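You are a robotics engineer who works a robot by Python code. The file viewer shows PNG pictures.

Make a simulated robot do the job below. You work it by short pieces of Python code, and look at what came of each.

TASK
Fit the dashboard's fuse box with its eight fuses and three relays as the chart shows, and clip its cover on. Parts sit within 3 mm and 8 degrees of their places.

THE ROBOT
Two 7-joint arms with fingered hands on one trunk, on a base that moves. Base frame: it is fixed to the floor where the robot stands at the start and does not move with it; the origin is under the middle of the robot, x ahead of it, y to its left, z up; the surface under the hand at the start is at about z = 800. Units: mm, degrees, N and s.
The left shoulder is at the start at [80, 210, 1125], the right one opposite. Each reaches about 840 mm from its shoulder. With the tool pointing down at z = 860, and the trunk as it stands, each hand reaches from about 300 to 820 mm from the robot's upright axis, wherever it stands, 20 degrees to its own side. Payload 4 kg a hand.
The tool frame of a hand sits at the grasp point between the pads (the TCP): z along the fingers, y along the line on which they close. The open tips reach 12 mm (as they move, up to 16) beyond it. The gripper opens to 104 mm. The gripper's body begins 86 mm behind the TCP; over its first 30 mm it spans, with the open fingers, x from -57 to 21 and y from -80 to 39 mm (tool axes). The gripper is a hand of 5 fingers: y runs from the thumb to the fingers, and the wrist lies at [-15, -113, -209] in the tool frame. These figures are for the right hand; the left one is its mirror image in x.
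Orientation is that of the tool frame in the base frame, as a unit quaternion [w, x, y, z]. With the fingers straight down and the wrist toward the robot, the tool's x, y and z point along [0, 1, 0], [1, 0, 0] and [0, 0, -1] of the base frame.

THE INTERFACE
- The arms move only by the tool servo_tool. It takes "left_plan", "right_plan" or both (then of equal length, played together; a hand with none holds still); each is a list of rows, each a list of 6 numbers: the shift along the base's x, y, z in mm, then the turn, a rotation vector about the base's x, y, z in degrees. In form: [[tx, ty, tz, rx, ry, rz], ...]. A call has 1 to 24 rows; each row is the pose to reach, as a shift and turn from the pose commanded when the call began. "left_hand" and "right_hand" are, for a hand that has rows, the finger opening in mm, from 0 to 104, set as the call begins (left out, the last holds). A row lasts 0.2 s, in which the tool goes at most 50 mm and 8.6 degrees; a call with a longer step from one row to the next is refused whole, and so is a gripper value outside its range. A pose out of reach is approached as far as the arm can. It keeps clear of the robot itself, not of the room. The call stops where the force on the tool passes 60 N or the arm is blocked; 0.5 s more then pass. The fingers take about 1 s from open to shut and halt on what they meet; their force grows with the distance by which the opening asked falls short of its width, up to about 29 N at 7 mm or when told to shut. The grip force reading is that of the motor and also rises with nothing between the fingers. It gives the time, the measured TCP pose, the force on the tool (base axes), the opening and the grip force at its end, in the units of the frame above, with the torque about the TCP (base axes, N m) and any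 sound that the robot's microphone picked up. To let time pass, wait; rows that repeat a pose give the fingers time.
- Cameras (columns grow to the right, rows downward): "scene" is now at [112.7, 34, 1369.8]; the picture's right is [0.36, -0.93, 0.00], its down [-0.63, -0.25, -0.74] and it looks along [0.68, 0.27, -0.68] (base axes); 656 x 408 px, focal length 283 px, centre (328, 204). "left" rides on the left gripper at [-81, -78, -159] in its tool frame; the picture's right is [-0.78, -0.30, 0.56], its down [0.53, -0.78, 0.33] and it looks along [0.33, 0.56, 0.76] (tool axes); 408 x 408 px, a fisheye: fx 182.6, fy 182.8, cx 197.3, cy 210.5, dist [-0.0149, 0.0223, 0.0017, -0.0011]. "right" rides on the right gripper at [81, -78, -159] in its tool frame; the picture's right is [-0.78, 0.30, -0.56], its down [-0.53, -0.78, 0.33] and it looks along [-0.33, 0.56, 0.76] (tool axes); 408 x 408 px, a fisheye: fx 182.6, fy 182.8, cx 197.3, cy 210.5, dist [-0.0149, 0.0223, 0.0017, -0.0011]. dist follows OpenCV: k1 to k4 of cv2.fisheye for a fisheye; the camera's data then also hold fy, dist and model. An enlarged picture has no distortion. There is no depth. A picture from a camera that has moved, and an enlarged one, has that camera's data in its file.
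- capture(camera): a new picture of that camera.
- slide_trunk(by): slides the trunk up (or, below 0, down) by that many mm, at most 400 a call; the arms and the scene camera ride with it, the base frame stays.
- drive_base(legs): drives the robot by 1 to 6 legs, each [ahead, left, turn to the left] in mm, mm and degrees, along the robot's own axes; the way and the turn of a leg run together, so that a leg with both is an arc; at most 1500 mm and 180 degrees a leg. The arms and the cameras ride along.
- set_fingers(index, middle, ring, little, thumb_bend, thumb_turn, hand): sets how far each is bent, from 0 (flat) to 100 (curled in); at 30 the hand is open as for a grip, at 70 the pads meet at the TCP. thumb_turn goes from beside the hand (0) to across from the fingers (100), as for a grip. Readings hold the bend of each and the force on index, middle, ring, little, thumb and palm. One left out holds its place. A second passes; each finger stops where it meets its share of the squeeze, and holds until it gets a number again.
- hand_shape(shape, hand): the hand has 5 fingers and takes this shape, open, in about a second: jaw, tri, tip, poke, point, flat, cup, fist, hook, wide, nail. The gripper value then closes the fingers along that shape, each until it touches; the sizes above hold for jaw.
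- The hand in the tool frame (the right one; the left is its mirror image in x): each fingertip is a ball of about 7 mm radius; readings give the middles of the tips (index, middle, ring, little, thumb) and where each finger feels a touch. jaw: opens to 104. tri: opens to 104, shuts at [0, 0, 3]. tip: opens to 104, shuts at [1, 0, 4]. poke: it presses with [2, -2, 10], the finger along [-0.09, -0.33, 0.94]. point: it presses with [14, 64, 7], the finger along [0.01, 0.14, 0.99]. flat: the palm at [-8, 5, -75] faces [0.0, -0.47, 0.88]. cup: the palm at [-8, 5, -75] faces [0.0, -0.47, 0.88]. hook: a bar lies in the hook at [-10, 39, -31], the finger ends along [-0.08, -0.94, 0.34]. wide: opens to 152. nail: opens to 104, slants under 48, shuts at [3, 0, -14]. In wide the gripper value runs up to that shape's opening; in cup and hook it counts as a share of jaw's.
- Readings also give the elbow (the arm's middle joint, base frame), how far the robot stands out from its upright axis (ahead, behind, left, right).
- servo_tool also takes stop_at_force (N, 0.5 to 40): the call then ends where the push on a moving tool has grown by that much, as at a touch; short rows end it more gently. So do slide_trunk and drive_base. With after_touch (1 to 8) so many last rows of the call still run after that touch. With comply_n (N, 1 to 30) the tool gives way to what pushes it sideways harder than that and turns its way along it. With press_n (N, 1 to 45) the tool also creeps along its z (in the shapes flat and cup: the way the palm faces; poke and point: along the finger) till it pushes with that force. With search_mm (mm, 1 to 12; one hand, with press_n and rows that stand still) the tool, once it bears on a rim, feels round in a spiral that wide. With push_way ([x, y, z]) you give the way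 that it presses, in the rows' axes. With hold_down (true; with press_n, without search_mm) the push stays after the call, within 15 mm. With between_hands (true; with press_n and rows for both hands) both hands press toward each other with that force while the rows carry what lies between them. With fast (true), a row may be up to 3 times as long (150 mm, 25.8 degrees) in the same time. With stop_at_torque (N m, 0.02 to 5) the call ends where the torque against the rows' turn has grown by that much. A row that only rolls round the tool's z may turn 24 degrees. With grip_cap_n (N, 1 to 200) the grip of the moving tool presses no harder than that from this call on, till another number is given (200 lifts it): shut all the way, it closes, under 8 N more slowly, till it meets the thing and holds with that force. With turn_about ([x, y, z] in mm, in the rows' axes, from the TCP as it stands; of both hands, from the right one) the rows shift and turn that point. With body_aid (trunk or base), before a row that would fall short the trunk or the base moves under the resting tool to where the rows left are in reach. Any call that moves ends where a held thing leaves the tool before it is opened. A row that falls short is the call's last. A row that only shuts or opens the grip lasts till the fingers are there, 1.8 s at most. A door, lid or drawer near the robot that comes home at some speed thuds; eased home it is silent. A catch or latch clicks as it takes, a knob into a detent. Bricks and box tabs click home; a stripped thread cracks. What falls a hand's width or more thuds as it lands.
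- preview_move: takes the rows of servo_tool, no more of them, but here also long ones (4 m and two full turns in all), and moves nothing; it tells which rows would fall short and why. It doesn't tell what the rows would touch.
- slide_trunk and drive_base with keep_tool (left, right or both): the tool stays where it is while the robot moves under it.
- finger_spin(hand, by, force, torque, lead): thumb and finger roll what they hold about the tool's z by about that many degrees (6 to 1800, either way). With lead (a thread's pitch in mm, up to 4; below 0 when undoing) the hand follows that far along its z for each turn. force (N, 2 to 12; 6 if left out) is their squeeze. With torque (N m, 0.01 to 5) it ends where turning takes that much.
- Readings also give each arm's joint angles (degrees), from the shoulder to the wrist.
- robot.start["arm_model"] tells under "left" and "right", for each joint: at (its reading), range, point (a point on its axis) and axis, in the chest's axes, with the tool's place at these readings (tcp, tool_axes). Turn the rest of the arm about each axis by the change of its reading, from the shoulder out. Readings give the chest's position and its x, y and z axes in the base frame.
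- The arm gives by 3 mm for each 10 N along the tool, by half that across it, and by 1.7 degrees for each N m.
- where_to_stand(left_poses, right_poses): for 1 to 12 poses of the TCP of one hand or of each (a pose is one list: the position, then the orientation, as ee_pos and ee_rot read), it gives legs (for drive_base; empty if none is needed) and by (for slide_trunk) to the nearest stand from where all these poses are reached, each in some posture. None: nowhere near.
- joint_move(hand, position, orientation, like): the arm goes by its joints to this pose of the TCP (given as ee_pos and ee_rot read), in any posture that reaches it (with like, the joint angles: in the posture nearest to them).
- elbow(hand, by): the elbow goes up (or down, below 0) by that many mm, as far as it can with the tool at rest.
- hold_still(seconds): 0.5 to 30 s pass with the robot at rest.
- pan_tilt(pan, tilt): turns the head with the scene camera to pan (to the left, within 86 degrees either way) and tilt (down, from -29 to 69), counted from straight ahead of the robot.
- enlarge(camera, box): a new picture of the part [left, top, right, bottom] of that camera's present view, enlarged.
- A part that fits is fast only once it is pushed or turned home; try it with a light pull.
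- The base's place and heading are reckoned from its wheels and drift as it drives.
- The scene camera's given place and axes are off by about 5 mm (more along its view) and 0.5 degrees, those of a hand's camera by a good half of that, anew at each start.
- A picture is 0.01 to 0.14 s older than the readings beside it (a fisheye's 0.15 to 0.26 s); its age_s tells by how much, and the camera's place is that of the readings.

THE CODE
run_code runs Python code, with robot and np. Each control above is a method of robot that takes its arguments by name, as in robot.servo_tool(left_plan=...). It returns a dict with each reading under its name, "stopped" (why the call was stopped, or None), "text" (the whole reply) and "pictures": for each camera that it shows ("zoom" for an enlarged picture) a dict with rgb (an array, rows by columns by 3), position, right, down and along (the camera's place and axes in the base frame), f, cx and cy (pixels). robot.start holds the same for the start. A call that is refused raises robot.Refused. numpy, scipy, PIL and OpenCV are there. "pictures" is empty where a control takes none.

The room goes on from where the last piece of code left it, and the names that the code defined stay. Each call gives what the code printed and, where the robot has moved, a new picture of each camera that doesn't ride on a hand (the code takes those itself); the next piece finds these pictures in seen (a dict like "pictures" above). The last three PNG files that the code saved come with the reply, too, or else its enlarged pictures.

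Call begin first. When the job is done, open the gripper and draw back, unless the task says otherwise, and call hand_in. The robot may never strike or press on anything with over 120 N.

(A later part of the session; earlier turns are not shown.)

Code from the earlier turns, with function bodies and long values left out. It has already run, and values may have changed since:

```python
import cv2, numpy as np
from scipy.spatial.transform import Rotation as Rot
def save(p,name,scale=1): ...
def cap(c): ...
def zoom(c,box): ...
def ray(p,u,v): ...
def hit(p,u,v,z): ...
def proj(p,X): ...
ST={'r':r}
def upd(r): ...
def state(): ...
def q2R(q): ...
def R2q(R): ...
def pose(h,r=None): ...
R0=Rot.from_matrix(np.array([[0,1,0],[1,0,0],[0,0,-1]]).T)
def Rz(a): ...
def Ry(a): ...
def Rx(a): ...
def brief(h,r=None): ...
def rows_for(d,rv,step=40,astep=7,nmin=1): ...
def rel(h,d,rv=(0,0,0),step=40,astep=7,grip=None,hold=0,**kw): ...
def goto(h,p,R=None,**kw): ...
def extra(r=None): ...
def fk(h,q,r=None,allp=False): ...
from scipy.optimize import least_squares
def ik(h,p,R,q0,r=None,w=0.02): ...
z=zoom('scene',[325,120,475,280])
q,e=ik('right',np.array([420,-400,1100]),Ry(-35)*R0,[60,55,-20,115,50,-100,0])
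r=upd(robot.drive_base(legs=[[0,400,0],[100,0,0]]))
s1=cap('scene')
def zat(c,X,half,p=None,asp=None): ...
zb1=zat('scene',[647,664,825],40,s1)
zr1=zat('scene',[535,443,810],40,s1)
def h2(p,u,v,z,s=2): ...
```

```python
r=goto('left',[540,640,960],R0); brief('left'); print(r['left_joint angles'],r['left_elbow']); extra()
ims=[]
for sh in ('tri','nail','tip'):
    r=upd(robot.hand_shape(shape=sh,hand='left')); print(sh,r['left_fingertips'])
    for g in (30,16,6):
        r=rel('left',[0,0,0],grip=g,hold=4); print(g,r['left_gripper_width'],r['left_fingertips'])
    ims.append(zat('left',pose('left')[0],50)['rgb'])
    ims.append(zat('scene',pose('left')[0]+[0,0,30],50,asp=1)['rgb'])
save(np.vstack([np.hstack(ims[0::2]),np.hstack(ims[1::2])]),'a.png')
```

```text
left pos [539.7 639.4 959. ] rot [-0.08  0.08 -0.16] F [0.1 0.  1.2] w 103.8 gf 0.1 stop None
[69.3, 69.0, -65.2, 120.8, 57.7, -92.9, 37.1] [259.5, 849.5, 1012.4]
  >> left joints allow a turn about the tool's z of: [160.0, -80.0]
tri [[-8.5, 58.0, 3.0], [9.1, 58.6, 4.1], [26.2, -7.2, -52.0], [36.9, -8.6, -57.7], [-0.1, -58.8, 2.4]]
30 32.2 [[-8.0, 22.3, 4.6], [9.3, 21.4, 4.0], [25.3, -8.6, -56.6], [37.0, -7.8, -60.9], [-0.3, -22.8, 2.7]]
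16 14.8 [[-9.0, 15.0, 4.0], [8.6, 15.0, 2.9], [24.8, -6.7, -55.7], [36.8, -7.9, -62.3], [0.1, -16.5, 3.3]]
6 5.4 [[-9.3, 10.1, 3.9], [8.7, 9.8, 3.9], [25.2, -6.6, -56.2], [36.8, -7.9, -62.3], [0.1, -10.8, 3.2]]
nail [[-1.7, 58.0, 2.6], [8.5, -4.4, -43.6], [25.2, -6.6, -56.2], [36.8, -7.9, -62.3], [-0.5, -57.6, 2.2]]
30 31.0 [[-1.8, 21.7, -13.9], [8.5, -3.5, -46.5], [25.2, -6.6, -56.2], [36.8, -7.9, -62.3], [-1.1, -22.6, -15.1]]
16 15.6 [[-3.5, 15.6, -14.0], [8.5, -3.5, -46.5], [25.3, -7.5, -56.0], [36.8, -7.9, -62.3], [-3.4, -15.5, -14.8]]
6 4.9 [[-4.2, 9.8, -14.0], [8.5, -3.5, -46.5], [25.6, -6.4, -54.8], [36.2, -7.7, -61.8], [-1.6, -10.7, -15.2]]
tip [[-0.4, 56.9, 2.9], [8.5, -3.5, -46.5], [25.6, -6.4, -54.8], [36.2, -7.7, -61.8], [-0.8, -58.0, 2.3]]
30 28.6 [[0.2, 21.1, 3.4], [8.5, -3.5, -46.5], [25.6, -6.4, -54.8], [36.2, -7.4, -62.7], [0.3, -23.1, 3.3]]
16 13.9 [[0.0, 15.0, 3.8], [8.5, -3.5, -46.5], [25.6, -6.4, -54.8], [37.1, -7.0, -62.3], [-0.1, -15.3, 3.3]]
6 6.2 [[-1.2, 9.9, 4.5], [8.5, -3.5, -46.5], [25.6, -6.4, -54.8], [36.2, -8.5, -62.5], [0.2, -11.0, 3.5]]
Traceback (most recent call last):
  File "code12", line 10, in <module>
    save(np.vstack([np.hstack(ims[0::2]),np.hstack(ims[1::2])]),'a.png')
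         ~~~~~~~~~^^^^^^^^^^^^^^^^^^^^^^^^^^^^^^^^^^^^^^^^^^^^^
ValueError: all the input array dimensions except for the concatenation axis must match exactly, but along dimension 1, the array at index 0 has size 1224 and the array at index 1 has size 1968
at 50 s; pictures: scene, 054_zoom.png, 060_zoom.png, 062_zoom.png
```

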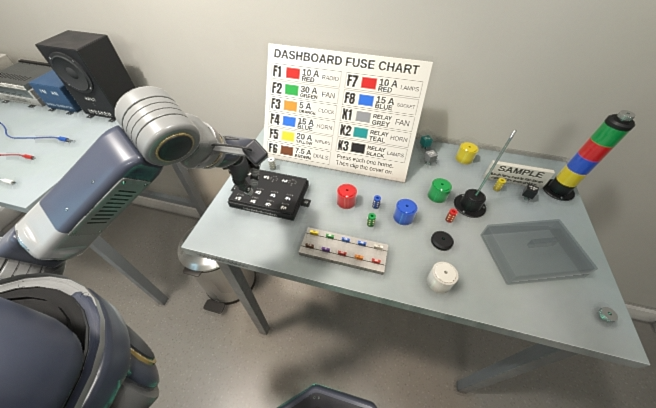

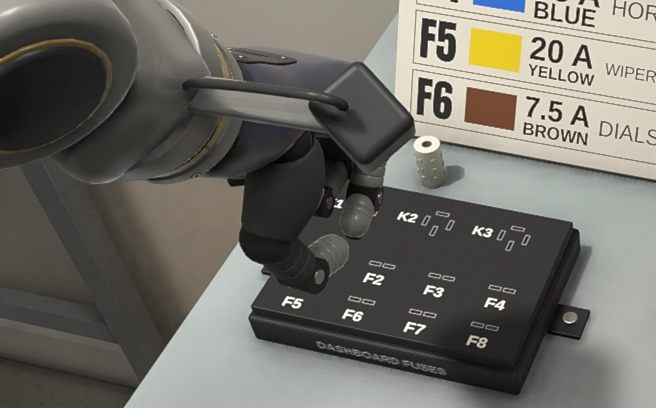

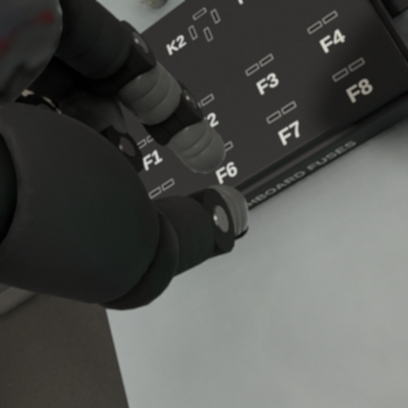

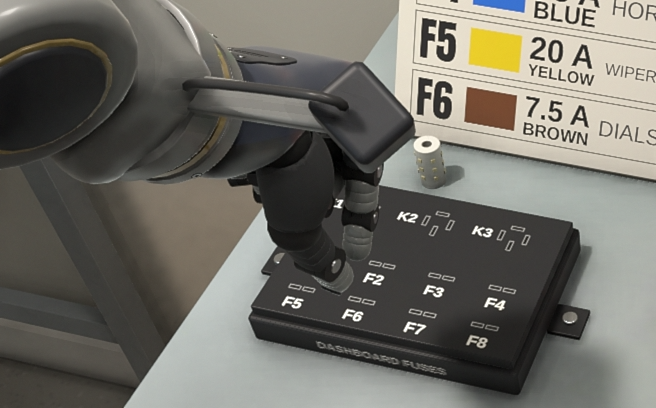

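```python
def projN(p,X):
    d=np.asarray(X,float)-np.array(p['position'])
    c=np.stack([d@p['right'],d@p['down'],d@p['along']],-1)
    return np.stack([p['cx']+p['f']*c[...,0]/c[...,2],p['cy']+p['f']*c[...,1]/c[...,2]],-1)
def ortho(p,cx,cy,z,hx,hy,res=0.2):
    xs=cx+hx-np.arange(int(2*hx/res)+1)*res; ys=cy+hy-np.arange(int(2*hy/res)+1)*res
    X,Y=np.meshgrid(xs,ys,indexing='ij')
    uv=projN(p,np.stack([X,Y,np.full_like(X,z)],-1)).astype(np.float32)
    return cv2.remap(p['rgb'],uv[...,0],uv[...,1],cv2.INTER_CUBIC)
def tile(ims,cols,h=None):
    ims=[i['rgb'] if isinstance(i,dict) else i for i in ims]
    if h: ims=[cv2.resize(i,(int(i.shape[1]*h/i.shape[0]),h),interpolation=cv2.INTER_CUBIC) for i in ims]
    H=max(i.shape[0] for i in ims); W=max(i.shape[1] for i in ims); rows=(len(ims)+cols-1)//cols
    out=np.zeros((H*rows,W*cols,3),np.uint8)
    for k,i in enumerate(ims): out[(k//cols)*H:(k//cols)*H+i.shape[0],(k%cols)*W:(k%cols)*W+i.shape[1]]=i
    return out
BC=np.array([652,669,826.])
views=[]
def view(h='left',X=BC,half=62):
    r=state(); p=cap(h); z=zat(h,X,half,p); views.append(dict(h=h,z=z,r=r,p=p)); return z
for pos,R in (([600,780,930],R0),([560,720,930],R0),([600,760,900],R0),([560,700,930],Rz(-35)*R0),([660,790,930],Rz(25)*R0)):
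    r=goto('left',pos,R); brief('left'); extra(); view()
save(tile([v['z'] for v in views],3),'a.png')
save(tile([ortho(v['z'],*BC,70,95,0.4) for v in views],3),'b.png')
print({k:v for k,v in views[0]['z'].items() if k!='rgb'})
```

```text
left pos [598.6 780.  928.8] rot [-0.16  0.    0.  ] F [-0.1  0.6  0.1] w 6.2 gf 0.1 stop None
  >> left joints allow a turn about the tool's z of: [120.0, -180.0]
left pos [559.3 720.8 932.2] rot [0.49 0.   0.08] F [-0.6  0.   0.2] w 6.2 gf 0.1 stop None
  >> left joints allow a turn about the tool's z of: [160.0, -120.0]
left pos [601.  757.2 899.6] rot [-0.08 -0.08  0.16] F [-0.5  1.2 -0.3] w 6.2 gf 0.2 stop None
  >> left joints allow a turn about the tool's z of: [160.0, -170.0]
left pos [559.8 702.5 929.4] rot [  0.08   0.08 -35.23] F [0.8 0.3 0.3] w 6.2 gf 0.0 stop None
  >> left joints allow a turn about the tool's z of: [150.0, -180.0]
left pos [660.3 788.8 929.6] rot [ 0.16 -0.16 25.07] F [-0.9 -0.1 -0.2] w 6.2 gf 0.2 stop None
  >> left joints allow a turn about the tool's z of: [120.0, -120.0]
{'position': array([ 518.7,  700.1, 1089.8]), 'right': array([-0.29, -0.78, -0.55]), 'down': array([-0.78,  0.53, -0.33]), 'along': array([ 0.56,  0.33, -0.76]), 'f': 404.8, 'cx': -48.8, 'cy': 272.5, 'age_s': 0.229}
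at 60 s; pictures: scene, a.png, b.png
```

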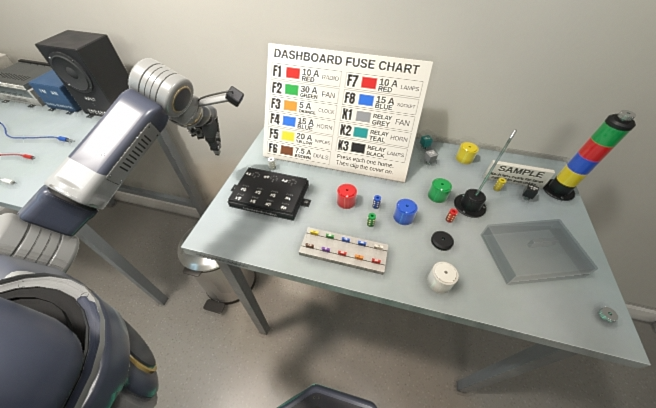

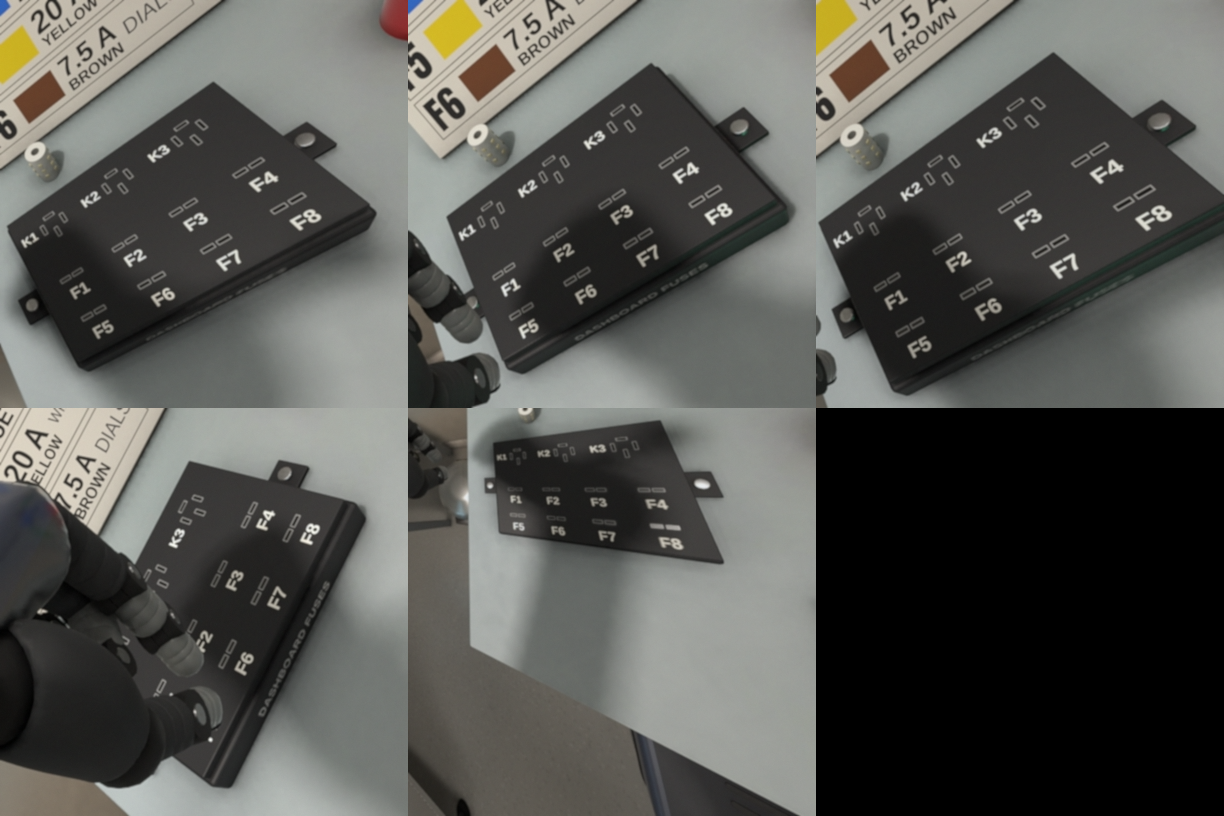

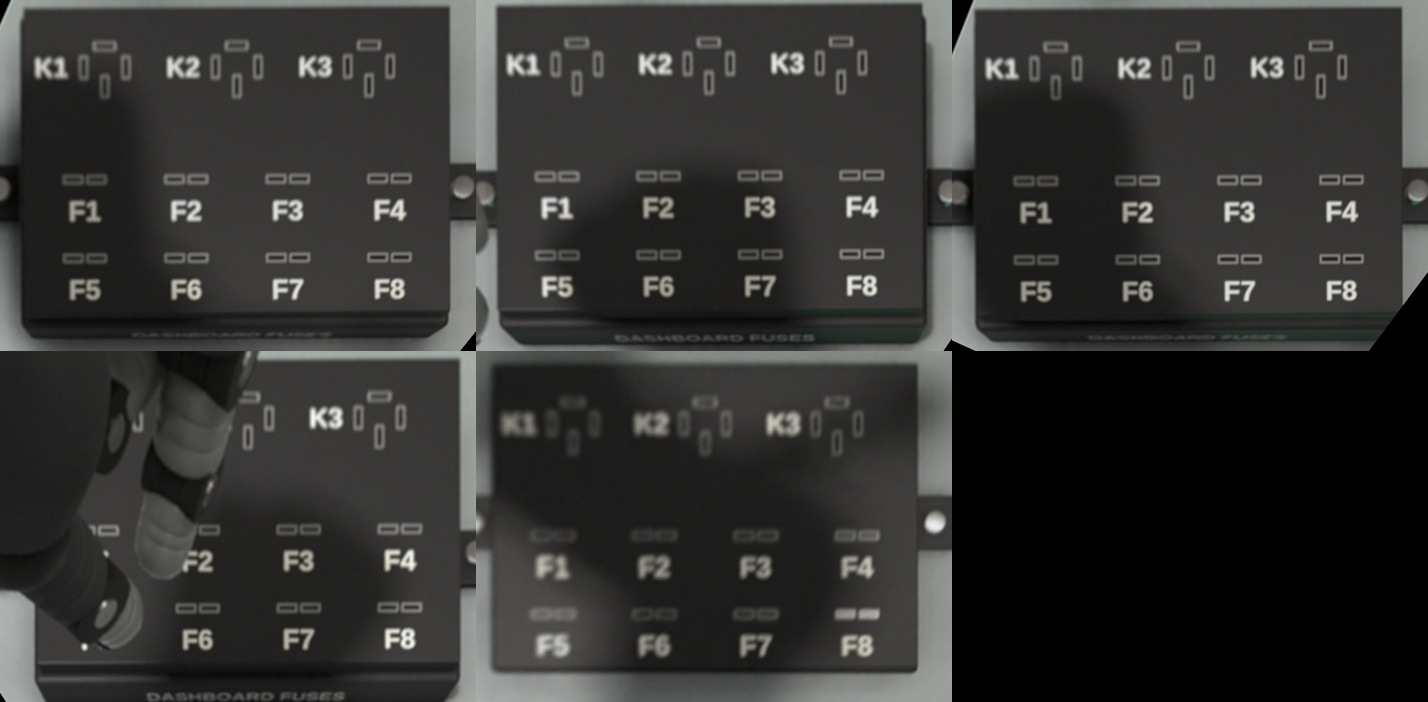

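```python
for pos,R in (([600,740,960],Rx(-20)*R0),([560,760,920],Ry(-25)*R0),([560,700,940],Rx(20)*R0),([540,700,960],Rz(-55)*R0),([600,730,1000],Rz(35)*Ry(-15)*R0),([560,700,900],Ry(12)*R0),([520,660,880],R0),([640,740,880],R0)):
    r=goto('left',pos,R); brief('left'); extra(); view()
save(tile([ortho(v['z'],*BC,70,95,0.5) for v in views[5:]],3),'b.png')
```

```text
left pos [601.7 738.8 959.3] rot [-20.28   0.08   0.  ] F [-0.4 -0.5  0.4] w 6.2 gf 0.1 stop None
  >> left joints allow a turn about the tool's z of: [100.0, -130.0]
left pos [559.1 763.2 922.7] rot [  0.   -25.15   0.08] F [0.  0.4 0.7] w 6.2 gf 0.0 stop None
  >> left joints allow a turn about the tool's z of: [190.0, -90.0]
left pos [557.7 698.7 939.5] rot [20.28  0.08  0.  ] F [1.2 0.7 0. ] w 6.2 gf 0.0 stop None
  >> left joints allow a turn about the tool's z of: [180.0, -30.0]
left pos [542.1 700.8 960.7] rot [  0.08   0.08 -55.09] F [ 0.8 -0.4  0.4] w 6.2 gf 0.1 stop None
  >> left joints allow a turn about the tool's z of: [90.0, -140.0]
left pos [600.  729.1 999.3] rot [  4.54 -14.93  34.9 ] F [-0.2  0.4  0. ] w 6.2 gf 0.0 stop None
  >> left joints allow a turn about the tool's z of: [180.0, -20.0]
left pos [557.8 701.4 899.6] rot [ 0.32 12.02  0.  ] F [ 0.  -0.2 -0.4] w 6.2 gf 0.1 stop None
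  >> left joints allow a turn about the tool's z of: [150.0, -160.0]
left pos [522.3 657.7 880.8] rot [-0.32  0.    0.  ] F [ 0.3 -0.4 -0.3] w 6.2 gf 0.1 stop None
  >> left joints allow a turn about the tool's z of: [210.0, -40.0]
left pos [641.2 741.5 878.8] rot [ 0.24  0.24 -0.16] F [-0.7 -0.1 -0.2] w 6.2 gf 0.0 stop None
  >> left joints allow a turn about the tool's z of: [120.0, -80.0]
at 77 s; pictures: scene, b.png
```

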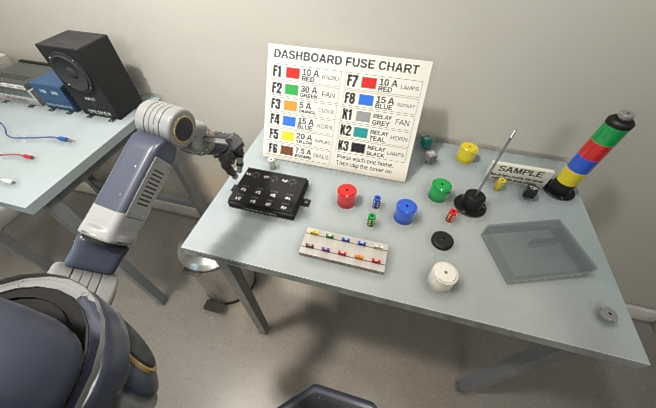

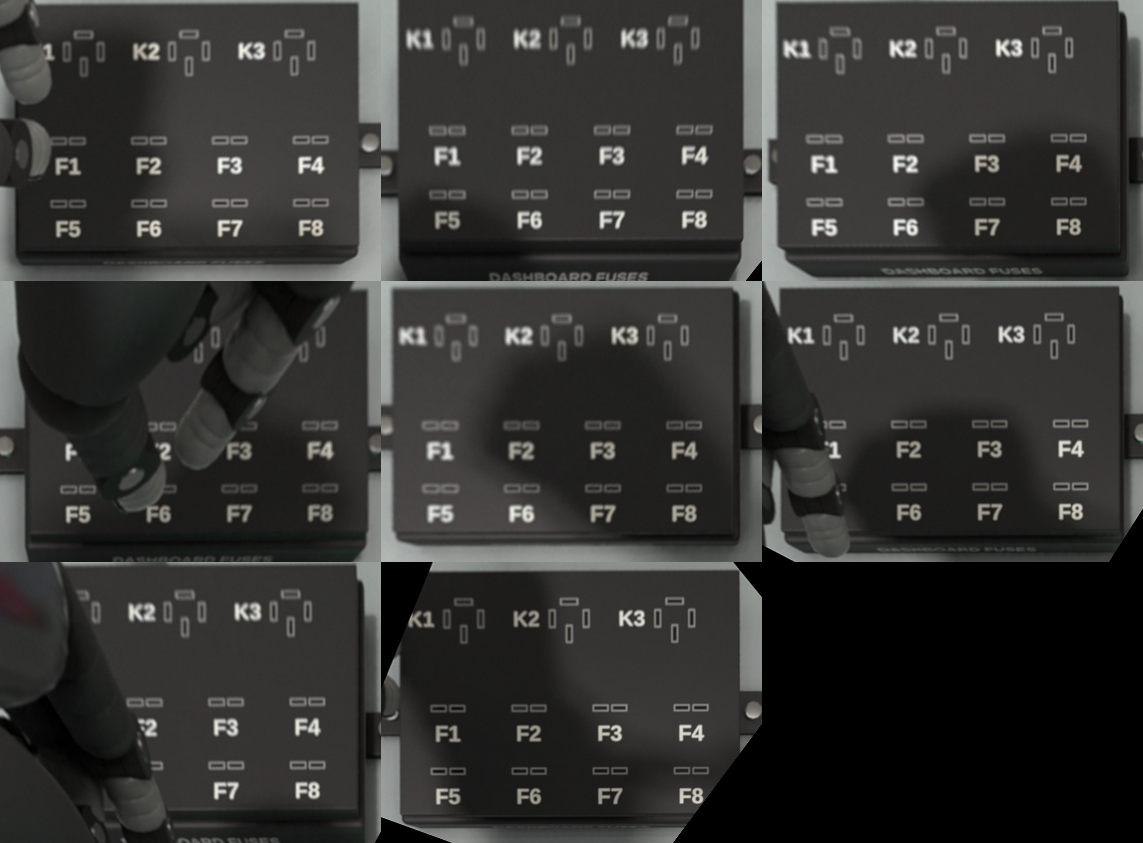

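```python
RES=0.2
def tmpl(rects,hx,hy):
    S=5; n=int(2*hx/RES)+1; m=int(2*hy/RES)+1
    xs=hx-(np.arange(n*S)-(S-1)/2)/S*RES; ys=hy-(np.arange(m*S)-(S-1)/2)/S*RES
    X,Y=np.meshgrid(xs,ys,indexing='ij'); T=np.zeros_like(X)
    for (x,y,a,b) in rects:
        T+=((abs(X-x)<a/2+.25)&(abs(Y-y)<b/2+.25))&~((abs(X-x)<a/2-.25)&(abs(Y-y)<b/2-.25))
    T=cv2.resize(T.astype(np.float32),(m,n),interpolation=cv2.INTER_AREA)
    return cv2.GaussianBlur(T,(0,0),1.8)
TF=tmpl([(0,4.65,2.9,7.5),(0,-4.65,2.9,7.5)],4,11)
TK=tmpl([(8.4,0,2.9,8.3),(-8,0,8.3,2.9),(0,8.4,8.3,2.9),(0,-8.4,8.3,2.9)],14,12)
names=['F%d'%i for i in range(1,9)]+['K1','K2','K3']
NOM={**{'F%d'%(i+1):np.array([-8 if i<4 else -39,60-40*(i%4),0.]) for i in range(8)},**{'K%d'%(i+1):np.array([36,52-52*i,0.]) for i in range(3)}}
def find(p,X,T,srch=7):
    hx=(T.shape[0]-1)/2*RES+srch; hy=(T.shape[1]-1)/2*RES+srch
    g=ortho(p,X[0],X[1],X[2],hx+1e-6,hy+1e-6,RES).astype(np.float32).mean(2)
    g=np.log(g+8); g=g-cv2.GaussianBlur(g,(0,0),10); T=T-cv2.GaussianBlur(T,(0,0),10)
    m=cv2.matchTemplate(g,T,cv2.TM_CCOEFF_NORMED); i,j=np.unravel_index(m.argmax(),m.shape)
    if not(0<i<m.shape[0]-1 and 0<j<m.shape[1]-1): return None,0
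    di=.5*(m[i-1,j]-m[i+1,j])/(m[i-1,j]-2*m[i,j]+m[i+1,j]); dj=.5*(m[i,j-1]-m[i,j+1])/(m[i,j-1]-2*m[i,j]+m[i,j+1])
    return np.array([X[0]+srch-(i+di)*RES,X[1]+srch-(j+dj)*RES,X[2]]),m[i,j]
def detect(v,C=BC,thr=0.55):
    v['obs']={}; sc=[]
    for n in names:
        X,s=find(v['z'],C+NOM[n],TF if n[0]=='F' else TK,8); sc.append(s)
        if s>thr: v['obs'][n]=projN(v['z'],X)
    return np.array(sc)
for v in views: print(detect(v))
def corr(p,m):
    A=np.stack([p['right'],p['down'],p['along']],1); U,_,Vt=np.linalg.svd(A); A=U@Vt
    q=dict(p); q['position']=np.array(p['position'])+A@m[:3]; B=A@Rot.from_rotvec(m[3:6],degrees=True).as_matrix()
    q['right'],q['down'],q['along']=B.T; return q
def boxpts(b,loc=None):
    loc=loc or NOM
    return {n:b[:3]+Rz(b[3]).apply(loc[n]) for n in names}
def model(g): return {**{'F%d'%(i+1):np.array([-8 if i<4 else -8-g[0],g[1]*(1.5-(i%4)),0.]) for i in range(8)},**{'K%d'%(i+1):np.array([g[2],g[4]+g[3]*(1-i),0.]) for i in range(3)}}
def res(x,vs,per=False):
    P=boxpts(x[6:10],model(x[10:15])); out=[]
    for v in vs:
        c=corr(v['z'],x[:6]); o=[(hit(c,*uv,x[8])-P[n])[:2] for n,uv in v['obs'].items()]
        out.append(np.array(o))
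    return out if per else np.r_[np.concatenate(out).ravel(),x[:3]/3,x[3:6]/.5]
x0=np.r_[np.zeros(6),BC,0,31,40,36,52,0]
s=least_squares(res,x0,args=(views,),loss='soft_l1'); print(s.x)
for o in res(s.x,views,True): print(len(o),o.mean(0),o.std(0))
```

```text
[0.82 0.88 0.9  0.91 0.86 0.9  0.9  0.9  0.78 0.83 0.85]
[0.86 0.86 0.87 0.   0.87 0.87 0.89 0.91 0.   0.   0.  ]
[0.87 0.9  0.91 0.91 0.89 0.91 0.9  0.9  0.82 0.85 0.87]
[0.62 0.57 0.85 0.87 0.23 0.88 0.88 0.89 0.22 0.61 0.82]
[0.59 0.65 0.71 0.74 0.64 0.7  0.71 0.59 0.51 0.64 0.75]
[0.78 0.87 0.   0.   0.88 0.89 0.89 0.9  0.   0.   0.  ]
[0.25 0.27 0.26 0.26 0.33 0.32 0.26 0.3  0.23 0.   0.21]
[0.   0.   0.3  0.32 0.   0.   0.   0.   0.   0.   0.  ]
[0.24 0.63 0.34 0.79 0.85 0.43 0.83 0.82 0.12 0.26 0.33]
[0.75 0.75 0.8  0.87 0.8  0.83 0.86 0.9  0.65 0.74 0.82]
[0.51 0.89 0.9  0.91 0.   0.89 0.91 0.92 0.85 0.87 0.89]
[0.18 0.   0.   0.   0.   0.44 0.89 0.9  0.   0.   0.  ]
[0.88 0.92 0.92 0.91 0.87 0.93 0.95 0.95 0.86 0.89 0.9 ]
Traceback (most recent call last):
  File "code15", line 45, in <module>
    s=least_squares(res,x0,args=(views,),loss='soft_l1'); print(s.x)
  File "code15", line 43, in res
    return out if per else np.r_[np.concatenate(out).ravel(),x[:3]/3,x[3:6]/.5]
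                                 ~~~~~~~~~~~~~~^^^^^
ValueError: all the input arrays must have same number of dimensions, but the array at index 0 has 2 dimension(s) and the array at index 6 has 1 dimension(s)
at 77 s; pictures: none, as the robot has not moved
```

```python
good=[v for v in views if len(v['obs'])>2]
s=least_squares(res,x0,args=(good,),loss='soft_l1'); print(s.x)
def detect2(v,x,m=None,thr=0.62,srch=4):
    v['obs']={}; P=boxpts(x[6:10],model(x[10:15])); c=corr(v['z'],x[:6] if m is None else m); sc=[]
    for n in names:
        X,s=find(c,P[n],TF if n[0]=='F' else TK,srch); sc.append(s)
        if s>thr: v['obs'][n]=projN(c,X)
    return np.array(sc)
for it in range(2):
    for v in views: sc=detect2(v,s.x)
    good=[v for v in views if len(v['obs'])>1]
    s=least_squares(res,s.x,args=(good,),loss='soft_l1'); print(s.x)
for o in res(s.x,good,True): print(len(o),o.mean(0),o.std(0))
```

```text
[  1.63   0.02  -0.61  -0.94   0.15   0.23 652.   670.23 827.13   0.3
  30.87  40.07  35.82  52.01  -0.06]
[  0.21   0.47  -3.18  -0.63   0.32   0.41 651.06 669.44 830.38   0.01
  30.81  39.99  35.84  51.91  -0.01]
[  0.2    0.47  -3.18  -0.63   0.32   0.41 651.06 669.44 830.39   0.01
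  30.81  39.99  35.84  51.91   0.  ]
11 [-0.47  0.06] [0.06 0.07]
11 [0.07 0.49] [0.1  0.04]
11 [-0.7  -0.22] [0.06 0.1 ]
7 [-0.56 -1.19] [0.29 0.26]
8 [-0.21  0.43] [0.23 0.17]
11 [0.97 0.74] [0.11 0.04]
11 [ 0.88 -0.01] [0.16 0.12]
11 [0.71 0.2 ] [0.23 0.04]
5 [-0.3   1.01] [0.19 0.35]
11 [-0.17 -1.06] [0.15 0.03]
9 [ 0.6  -0.15] [0.1 0.1]
7 [-0.65 -0.47] [0.22 0.14]
11 [-0.37 -0.05] [0.08 0.11]
at 77 s; pictures: none, as the robot has not moved
```

```python
XB=s.x.copy(); MNT={'left':s.x[:6].copy()}
r=goto('left',[662,669,852],R0,grip=0,hold=3); brief('left'); print(r['left_fingertips'])
r=rel('left',[0,0,-20],step=1,stop_at_force=3); brief('left'); print(r['left_fingertips'],r['left_finger forces']); extra()
r=state(); brief('left'); print(r['text'])
z=zat('left',pose('left')[0],35); save(z,'a.png',2)
r=rel('left',[0,0,15]); brief('left')
```

```text
left pos [662.5 668.1 856.1] rot [-0.24 -0.08  0.  ] F [-0.1  0.6  0.5] w 0.0 gf 29.0 stop None
[[-5.1, -13.3, -4.9], [8.6, -1.6, -54.5], [25.5, -6.5, -63.8], [36.2, -8.2, -68.3], [6.2, 9.3, -3.3]]
left pos [661.4 667.6 835.7] rot [-0.24 -0.08  0.  ] F [ 0.5 -0.7  1.4] w 0.0 gf 29.3 stop stopped in row 20 (left hand): the force on the tool changed by as much as was asked; the commanded pose now lies on the row's line, as far along as the tool got
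[[-5.3, -12.4, -3.8], [9.3, -0.5, -56.2], [25.2, -4.1, -65.9], [37.5, -6.0, -71.5], [6.3, 9.7, -3.9]] [0.0, 0.0, 0.0, 0.0, 0.0, 0.1]
  >> left joints allow a turn about the tool's z of: [130.0, -80.0]
  >> stopped in row 20 (left hand): the force on the tool changed by as much as was asked; the commanded pose now lies on the row's line, as far along as the tool got
left pos [661.3 667.4 835.6] rot [-0.24 -0.08  0.  ] F [0.6 0.7 1.3] w 0.0 gf 28.6 stop None
t: 84.4
left_ee_pos: [661.3, 667.4, 835.6]
left_ee_rot: [0.002, 0.707, 0.707, -0.001]
left_force: [0.6, 0.7, 1.3]
left_mean force: [0.15, 0.46, 1.25]
left_moment: [-0.03, -0.02, 0.03]
left_gripper_width: 0.0
left_finger_force: 28.6
left_shape: tip
left_bend: [76.0, 99.0, 100.0, 100.0, 75.0, 100.0]
left_finger forces: [0.1, 0.0, 0.1, 0.1, 0.0, 0.0]
left_fingertips: [[-5.3, -12.4, -3.8], [9.3, -0.5, -56.2], [25.2, -4.1, -65.9], [37.5, -6.0, -71.5], [6.3, 9.7, -3.9]]
left_joint angles: [56.4, 50.3, -64.0, 91.4, 36.9, -75.2, 17.1]
left_elbow: [288.8, 781.3, 928.2]
right_ee_pos: [515.1, -28.0, 1100.9]
right_ee_rot: [0.212, 0.676, 0.673, 0.211]
right_force: [0.4, -0.3, 0.9]
right_mean force: [-0.45, 0.28, -0.22]
right_moment: [0.01, -0.01, 0.0]
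right_gripper_width: 103.9
right_finger_force: 0.1
right_shape: jaw
right_bend: [30.0, 30.0, 30.0, 30.0, 30.0, 97.0]
right_finger forces: [0.0, 0.0, 0.0, 0.0, 0.1, 0.1]
right_fingertips: [[6.1, 58.3, 3.5], [-10.5, 58.6, 3.6], [-27.2, 59.5, -0.2], [-43.1, 57.2, -18.6], [-0.7, -58.6, 2.1]]
right_joint angles: [97.8, 60.7, -43.0, 122.4, 74.9, -71.6, 5.2]
right_elbow: [122.4, -86.1, 963.2]
trunk travel left (down, up): [-501.0, 339.0]
robot x, y, heading: [98.7, 376.5, -0.5]
stands out: [606.0, 270.0, 480.0, 528.0]
chest position: [98.4, 373.8, 1124.5]
chest axes: [[1.0, -0.0054, -0.0017], [0.0054, 1.0, 0.0003], [0.0017, -0.0003, 1.0]]
head pan, tilt: [15.0, 49.9]
left pos [661.6 668.  850.9] rot [-0.24  0.08  0.  ] F [ 0.3 -0.3  0.2] w 0.0 gf 29.0 stop None
at 85 s; pictures: scene, a.png
```

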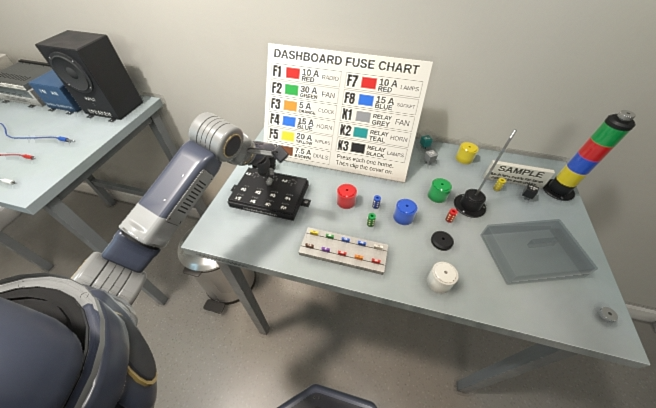

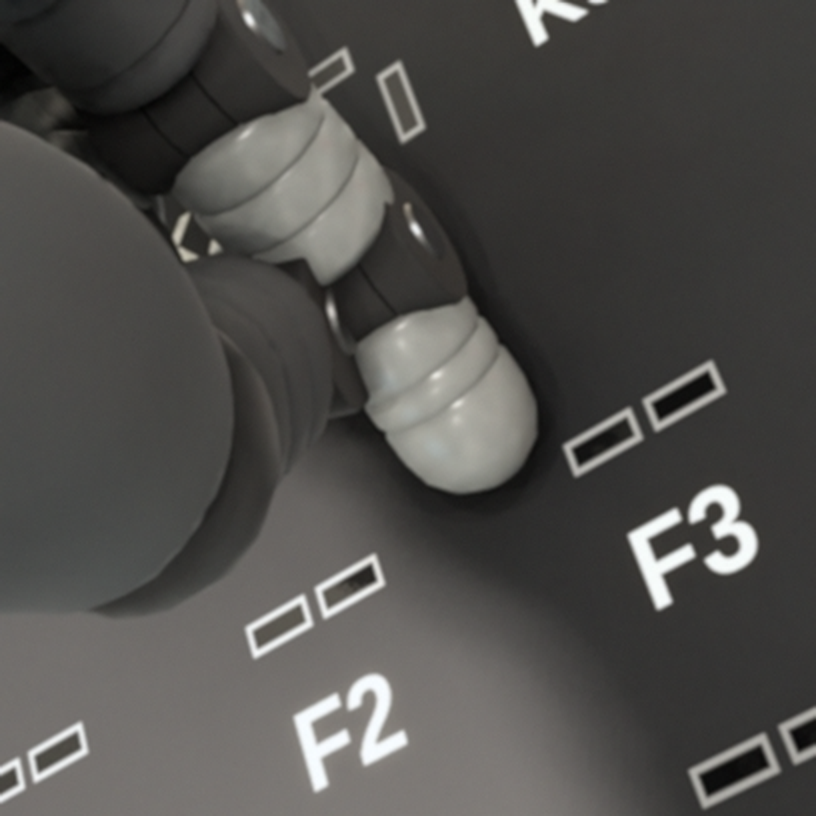

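```python
r=rel('left',[0,0,10],grip=30,hold=4); brief('left'); print(r['left_fingertips'])
r=rel('left',[0,0,0],grip=12,hold=4); brief('left'); print(r['left_fingertips'])
r=goto('left',[662,669,848],R0,hold=2); brief('left')
r=rel('left',[0,0,0],hold=14,press_n=4); brief('left'); print(r['left_fingertips'],r['left_finger forces'],r.get('left_mean force')); extra()
z=zat('left',pose('left')[0],35); save(z,'a.png',2)
r=state(); brief('left');print(r['left_fingertips'],r['left_finger forces'],r.get('left_mean force'))
r=rel('left',[0,0,15]); brief('left')
```

```text
left pos [661.9 666.6 860.3] rot [-0.24 -0.08  0.  ] F [-0.3  0.1 -0.4] w 30.1 gf 0.0 stop None
[[0.0, 22.4, 3.7], [8.8, -4.1, -46.5], [25.2, -6.9, -56.8], [35.7, -9.0, -62.0], [-0.2, -22.9, 2.6]]
left pos [661.8 666.6 860.3] rot [-0.24 -0.08  0.  ] F [0.1 0.6 0.2] w 9.5 gf 0.0 stop None
[[-1.0, 12.5, 4.0], [8.8, -4.1, -46.5], [25.2, -6.9, -56.8], [36.2, -8.2, -62.3], [0.4, -13.3, 2.8]]
left pos [661.1 669.6 848. ] rot [-0.24 -0.08  0.  ] F [ 0.6  0.  -0.7] w 9.5 gf 0.1 stop None
left pos [662.4 670.  842.2] rot [ 0.24 -0.08  0.  ] F [ 0.8 -0.1  4.5] w 11.2 gf 0.0 stop None
[[-1.0, 12.5, 4.0], [8.8, -4.1, -46.5], [25.2, -6.9, -56.8], [36.2, -8.2, -62.3], [0.4, -13.3, 2.8]] [2.5, 0.1, 0.0, 0.0, 1.4, 0.1] [-0.12, 0.27, 2.76]
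  >> left joints allow a turn about the tool's z of: [130.0, -80.0]
left pos [662.6 670.1 842. ] rot [ 0.24 -0.08  0.  ] F [-0.2  0.3  3.6] w 12.8 gf 0.2 stop None
[[-1.0, 12.5, 4.0], [8.8, -4.1, -46.5], [25.2, -6.9, -56.8], [36.2, -8.2, -62.3], [0.4, -13.3, 2.8]] [2.5, 0.1, 0.0, 0.0, 1.5, 0.1] [0.25, -0.32, 4.22]
left pos [662.3 670.4 855.2] rot [0.32 0.   0.16] F [-0.2  0.3  0.1] w 14.5 gf 0.2 stop None
at 94 s; pictures: scene, a.png
```

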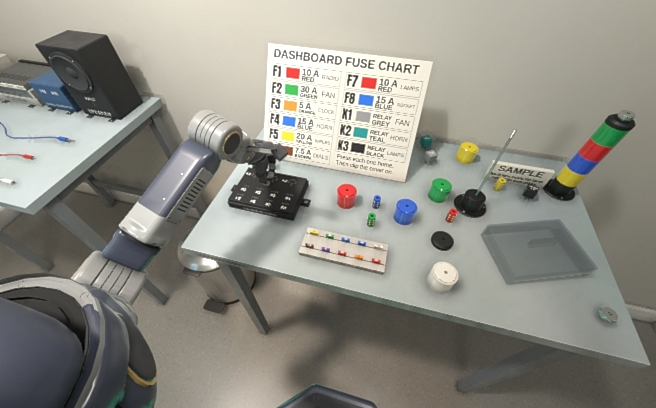

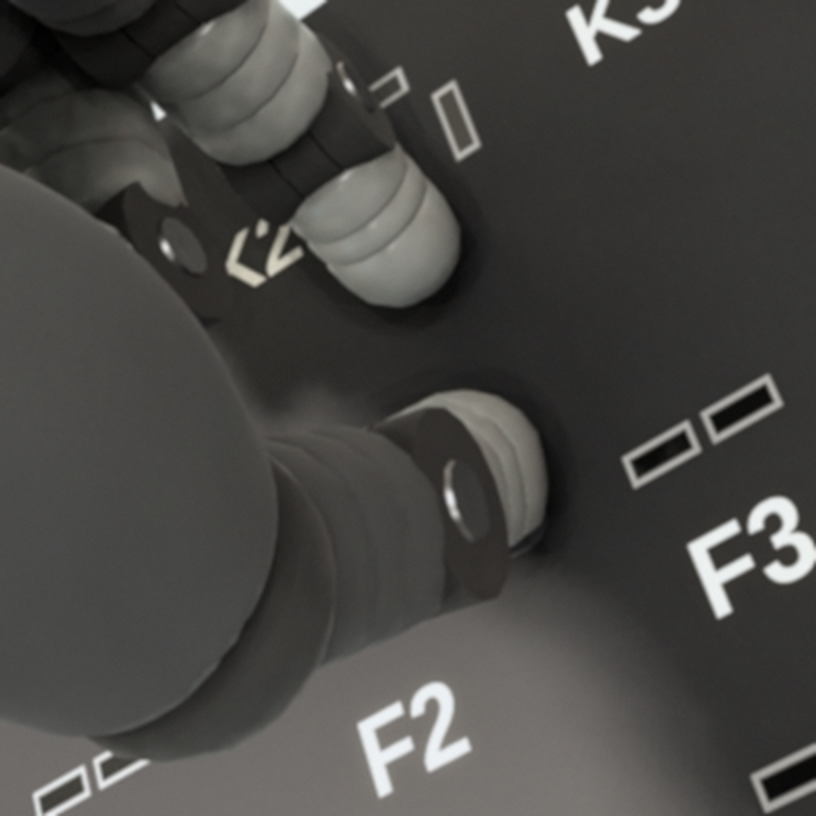

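```python
RC=np.array([536,444,822.])
rv=[]
r=goto('left',[620,669,890],R0)
for pos,R in (([560,560,900],R0),([480,520,890],R0),([540,590,880],Rx(-15)*R0),([600,520,910],R0)):
    r=goto('left',pos,R); brief('left'); extra(); state(); p=cap('left'); z=zat('left',RC,70,p); rv.append(corr(z,MNT['left']))
save(tile(rv,2),'a.png',1.5)
save(tile([ortho(z,536,444,826,45,105,0.3) for z in rv],2),'b.png')
```

```text
left pos [562.3 560.5 899.3] rot [0.   0.   0.08] F [ 0.5  0.2 -0.5] w 13.6 gf 0.0 stop None
  >> left joints allow a turn about the tool's z of: [210.0, -30.0]
left pos [476.2 516.9 888.6] rot [-0.16 -0.16  0.08] F [0.9 0.9 0.8] w 13.6 gf 0.1 stop None
  >> left joints allow a turn about the tool's z of: [250.0, -10.0]
left pos [541.8 592.2 880.3] rot [-15.03   0.08  -0.49] F [ 0.6  0.  -0.5] w 13.6 gf 0.0 stop None
  >> left joints allow a turn about the tool's z of: [200.0, -130.0]
left pos [600.3 521.2 911.7] rot [0.08 0.24 0.16] F [0.  0.2 0.6] w 13.6 gf 0.0 stop None
  >> left joints allow a turn about the tool's z of: [210.0, -130.0]
at 101 s; pictures: scene, a.png, b.png
```

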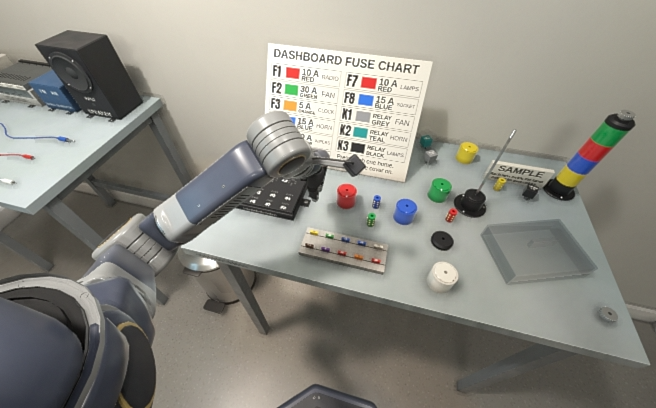

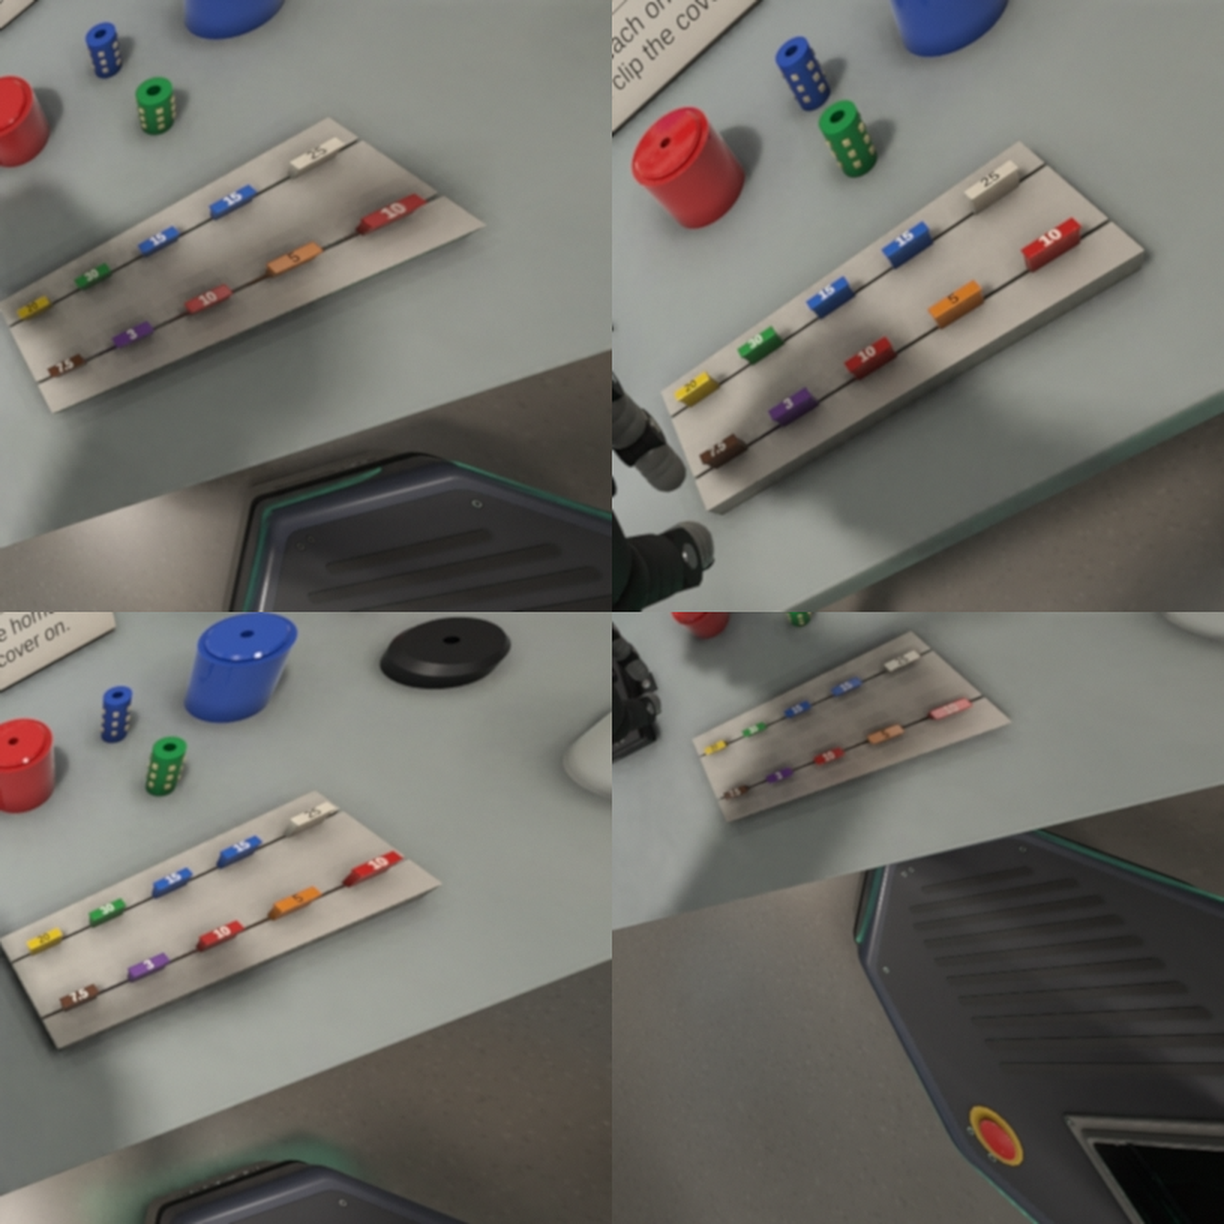

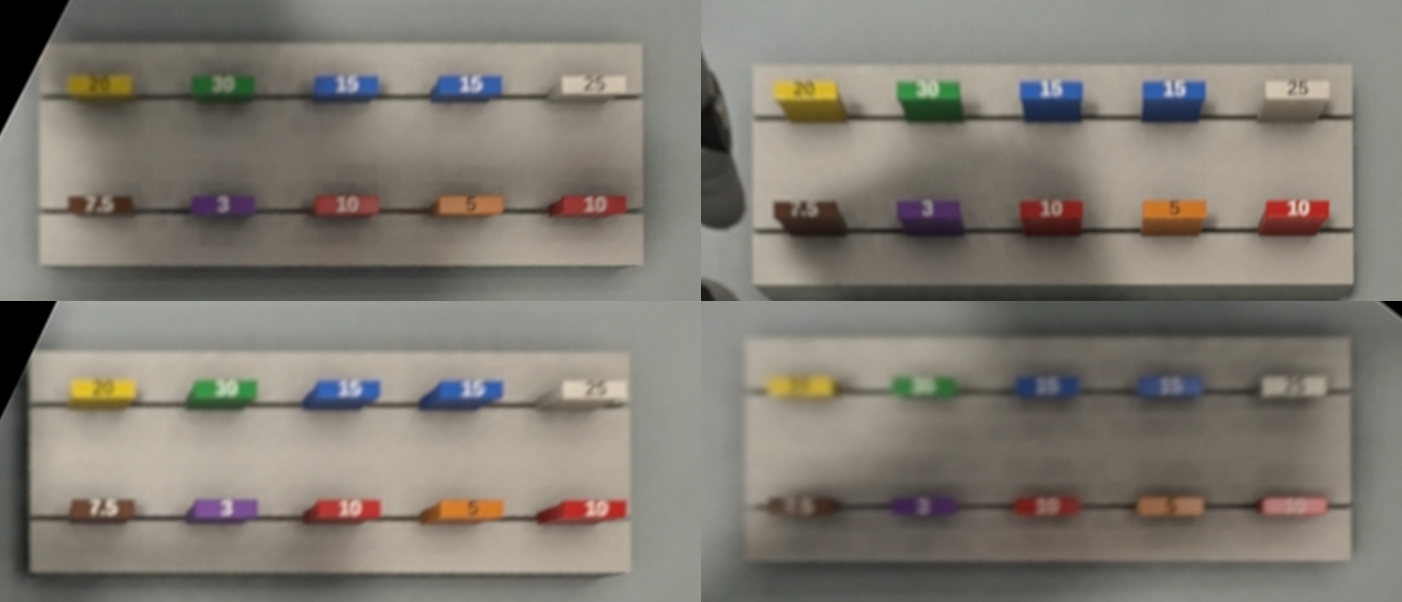

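```python
RK={}
for i,n in enumerate(['y','g','b1','b2','w']): RK[n]=np.array([554.9,444.6+37*(2-i),825.8])
for i,n in enumerate(['br','p','r1','o','r2']): RK[n]=np.array([518.9,444.6+37*(2-i),825.8])
def lz(X,half=35,h='left'):
    p=cap(h); return corr(zat(h,X,half,p),MNT[h])
def mark(p,pts,sc=2,col=(0,255,255),im=None,lines=None):
    im=cv2.resize(p['rgb'],None,fx=sc,fy=sc,interpolation=cv2.INTER_CUBIC) if im is None else im
    f=lambda X: tuple(np.round(((projN(p,X)+.5)*sc-.5)*16).astype(int))
    for X in pts: cv2.circle(im,f(X),32,col,-1,cv2.LINE_AA,4)
    for a,b in (lines or []): cv2.line(im,f(a),f(b),col,1,cv2.LINE_AA,4)
    return im
def rect(c,a,b,R=None):
    R=R or Rz(0); P=[np.array(c)+R.apply([sx*a/2,sy*b/2,0]) for sx,sy in((1,1),(1,-1),(-1,-1),(-1,1))]
    return [(P[i],P[(i+1)%4]) for i in range(4)]
T=RK['r1']
r=goto('left',[T[0],T[1],880],R0,grip=20); brief('left'); extra()
r=goto('left',[T[0],T[1],845],R0,hold=2); brief('left'); print(r['left_fingertips'],r['left_joint angles'],r['left_elbow']); extra()
state(); z=lz(T+[0,0,8]); 
def tipsW(h='left'):
    p,R=pose(h); return [p+R.apply(t) for t in ST['r'][h+'_fingertips']]
t=tipsW()
save(mark(z,[t[0],t[4]],lines=rect(T,5.2,19)+rect(RK['o'],5.2,19)+rect(RK['b2'],5.2,19)),'a.png')
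```

```text
left pos [516.6 445.8 881.4] rot [ 0.16 -0.32  0.16] F [0.8 0.7 0.1] w 20.4 gf 0.0 stop None
  >> left joints allow a turn about the tool's z of: [240.0, -10.0]
left pos [518.5 445.1 847. ] rot [ 0.16 -0.32  0.16] F [0.  0.1 0.3] w 20.5 gf 0.1 stop None
[[0.1, 16.6, 4.8], [8.8, -4.1, -46.5], [25.2, -6.9, -56.8], [36.2, -8.2, -62.3], [-0.1, -17.9, 3.0]] [34.1, 45.9, -82.1, 119.7, 15.5, -101.1, 62.0] [343.4, 718.0, 917.1]
  >> left joints allow a turn about the tool's z of: [240.0, -20.0]
at 103 s; pictures: scene, a.png
```

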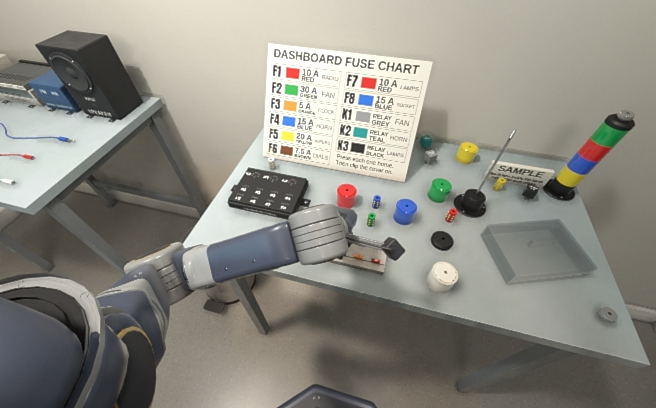

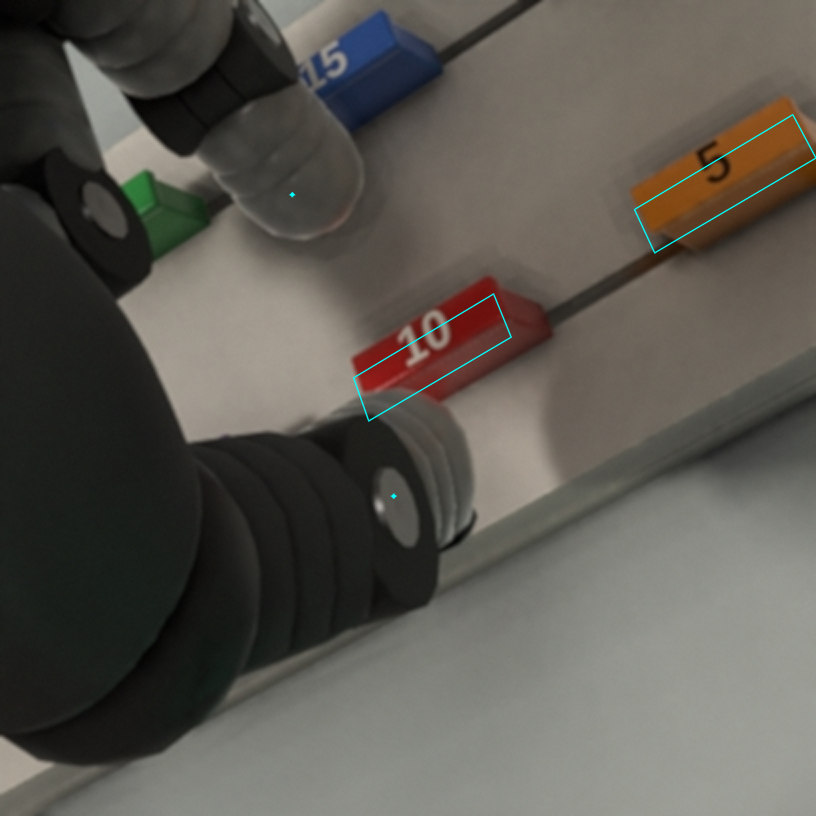

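```python
print(z['f'],z['cx'],z['cy'])
r=rel('left',[1.0,0,-17],hold=2); brief('left')
r=rel('left',[0,0,0],hold=14,press_n=2.5); brief('left'); print(r['left_fingertips'],r['left_finger forces'],r.get('left_mean force')); extra()
r=state(); brief('left')
z=lz(T+[0,0,-4]); t=tipsW()
save(mark(z,[t[0],t[4]],lines=rect(T,5.2,19)+rect(RK['o'],5.2,19)+rect(RK['b1'],5.2,19)),'a.png')
```

```text
981.9 152.2 -13.3
left pos [521.1 444.4 828.1] rot [ 0.16 -0.32  0.16] F [-0.4 -0.6 -0.7] w 20.5 gf 0.0 stop None
left pos [520.8 443.7 825.6] rot [0.16 0.16 0.16] F [-0.1 -0.1  2.4] w 20.5 gf 0.0 stop None
[[0.1, 16.6, 4.8], [8.8, -4.1, -46.5], [25.2, -6.9, -56.8], [36.2, -8.2, -62.3], [-0.1, -17.9, 3.0]] [1.9, 0.0, 0.0, 0.1, 0.0, 0.0] [-0.13, -0.39, 2.38]
  >> left joints allow a turn about the tool's z of: [240.0, -20.0]
left pos [520.6 443.7 825.6] rot [0.16 0.16 0.16] F [-0.1 -1.1  1.8] w 20.5 gf 0.1 stop None
at 108 s; pictures: scene, a.png
```

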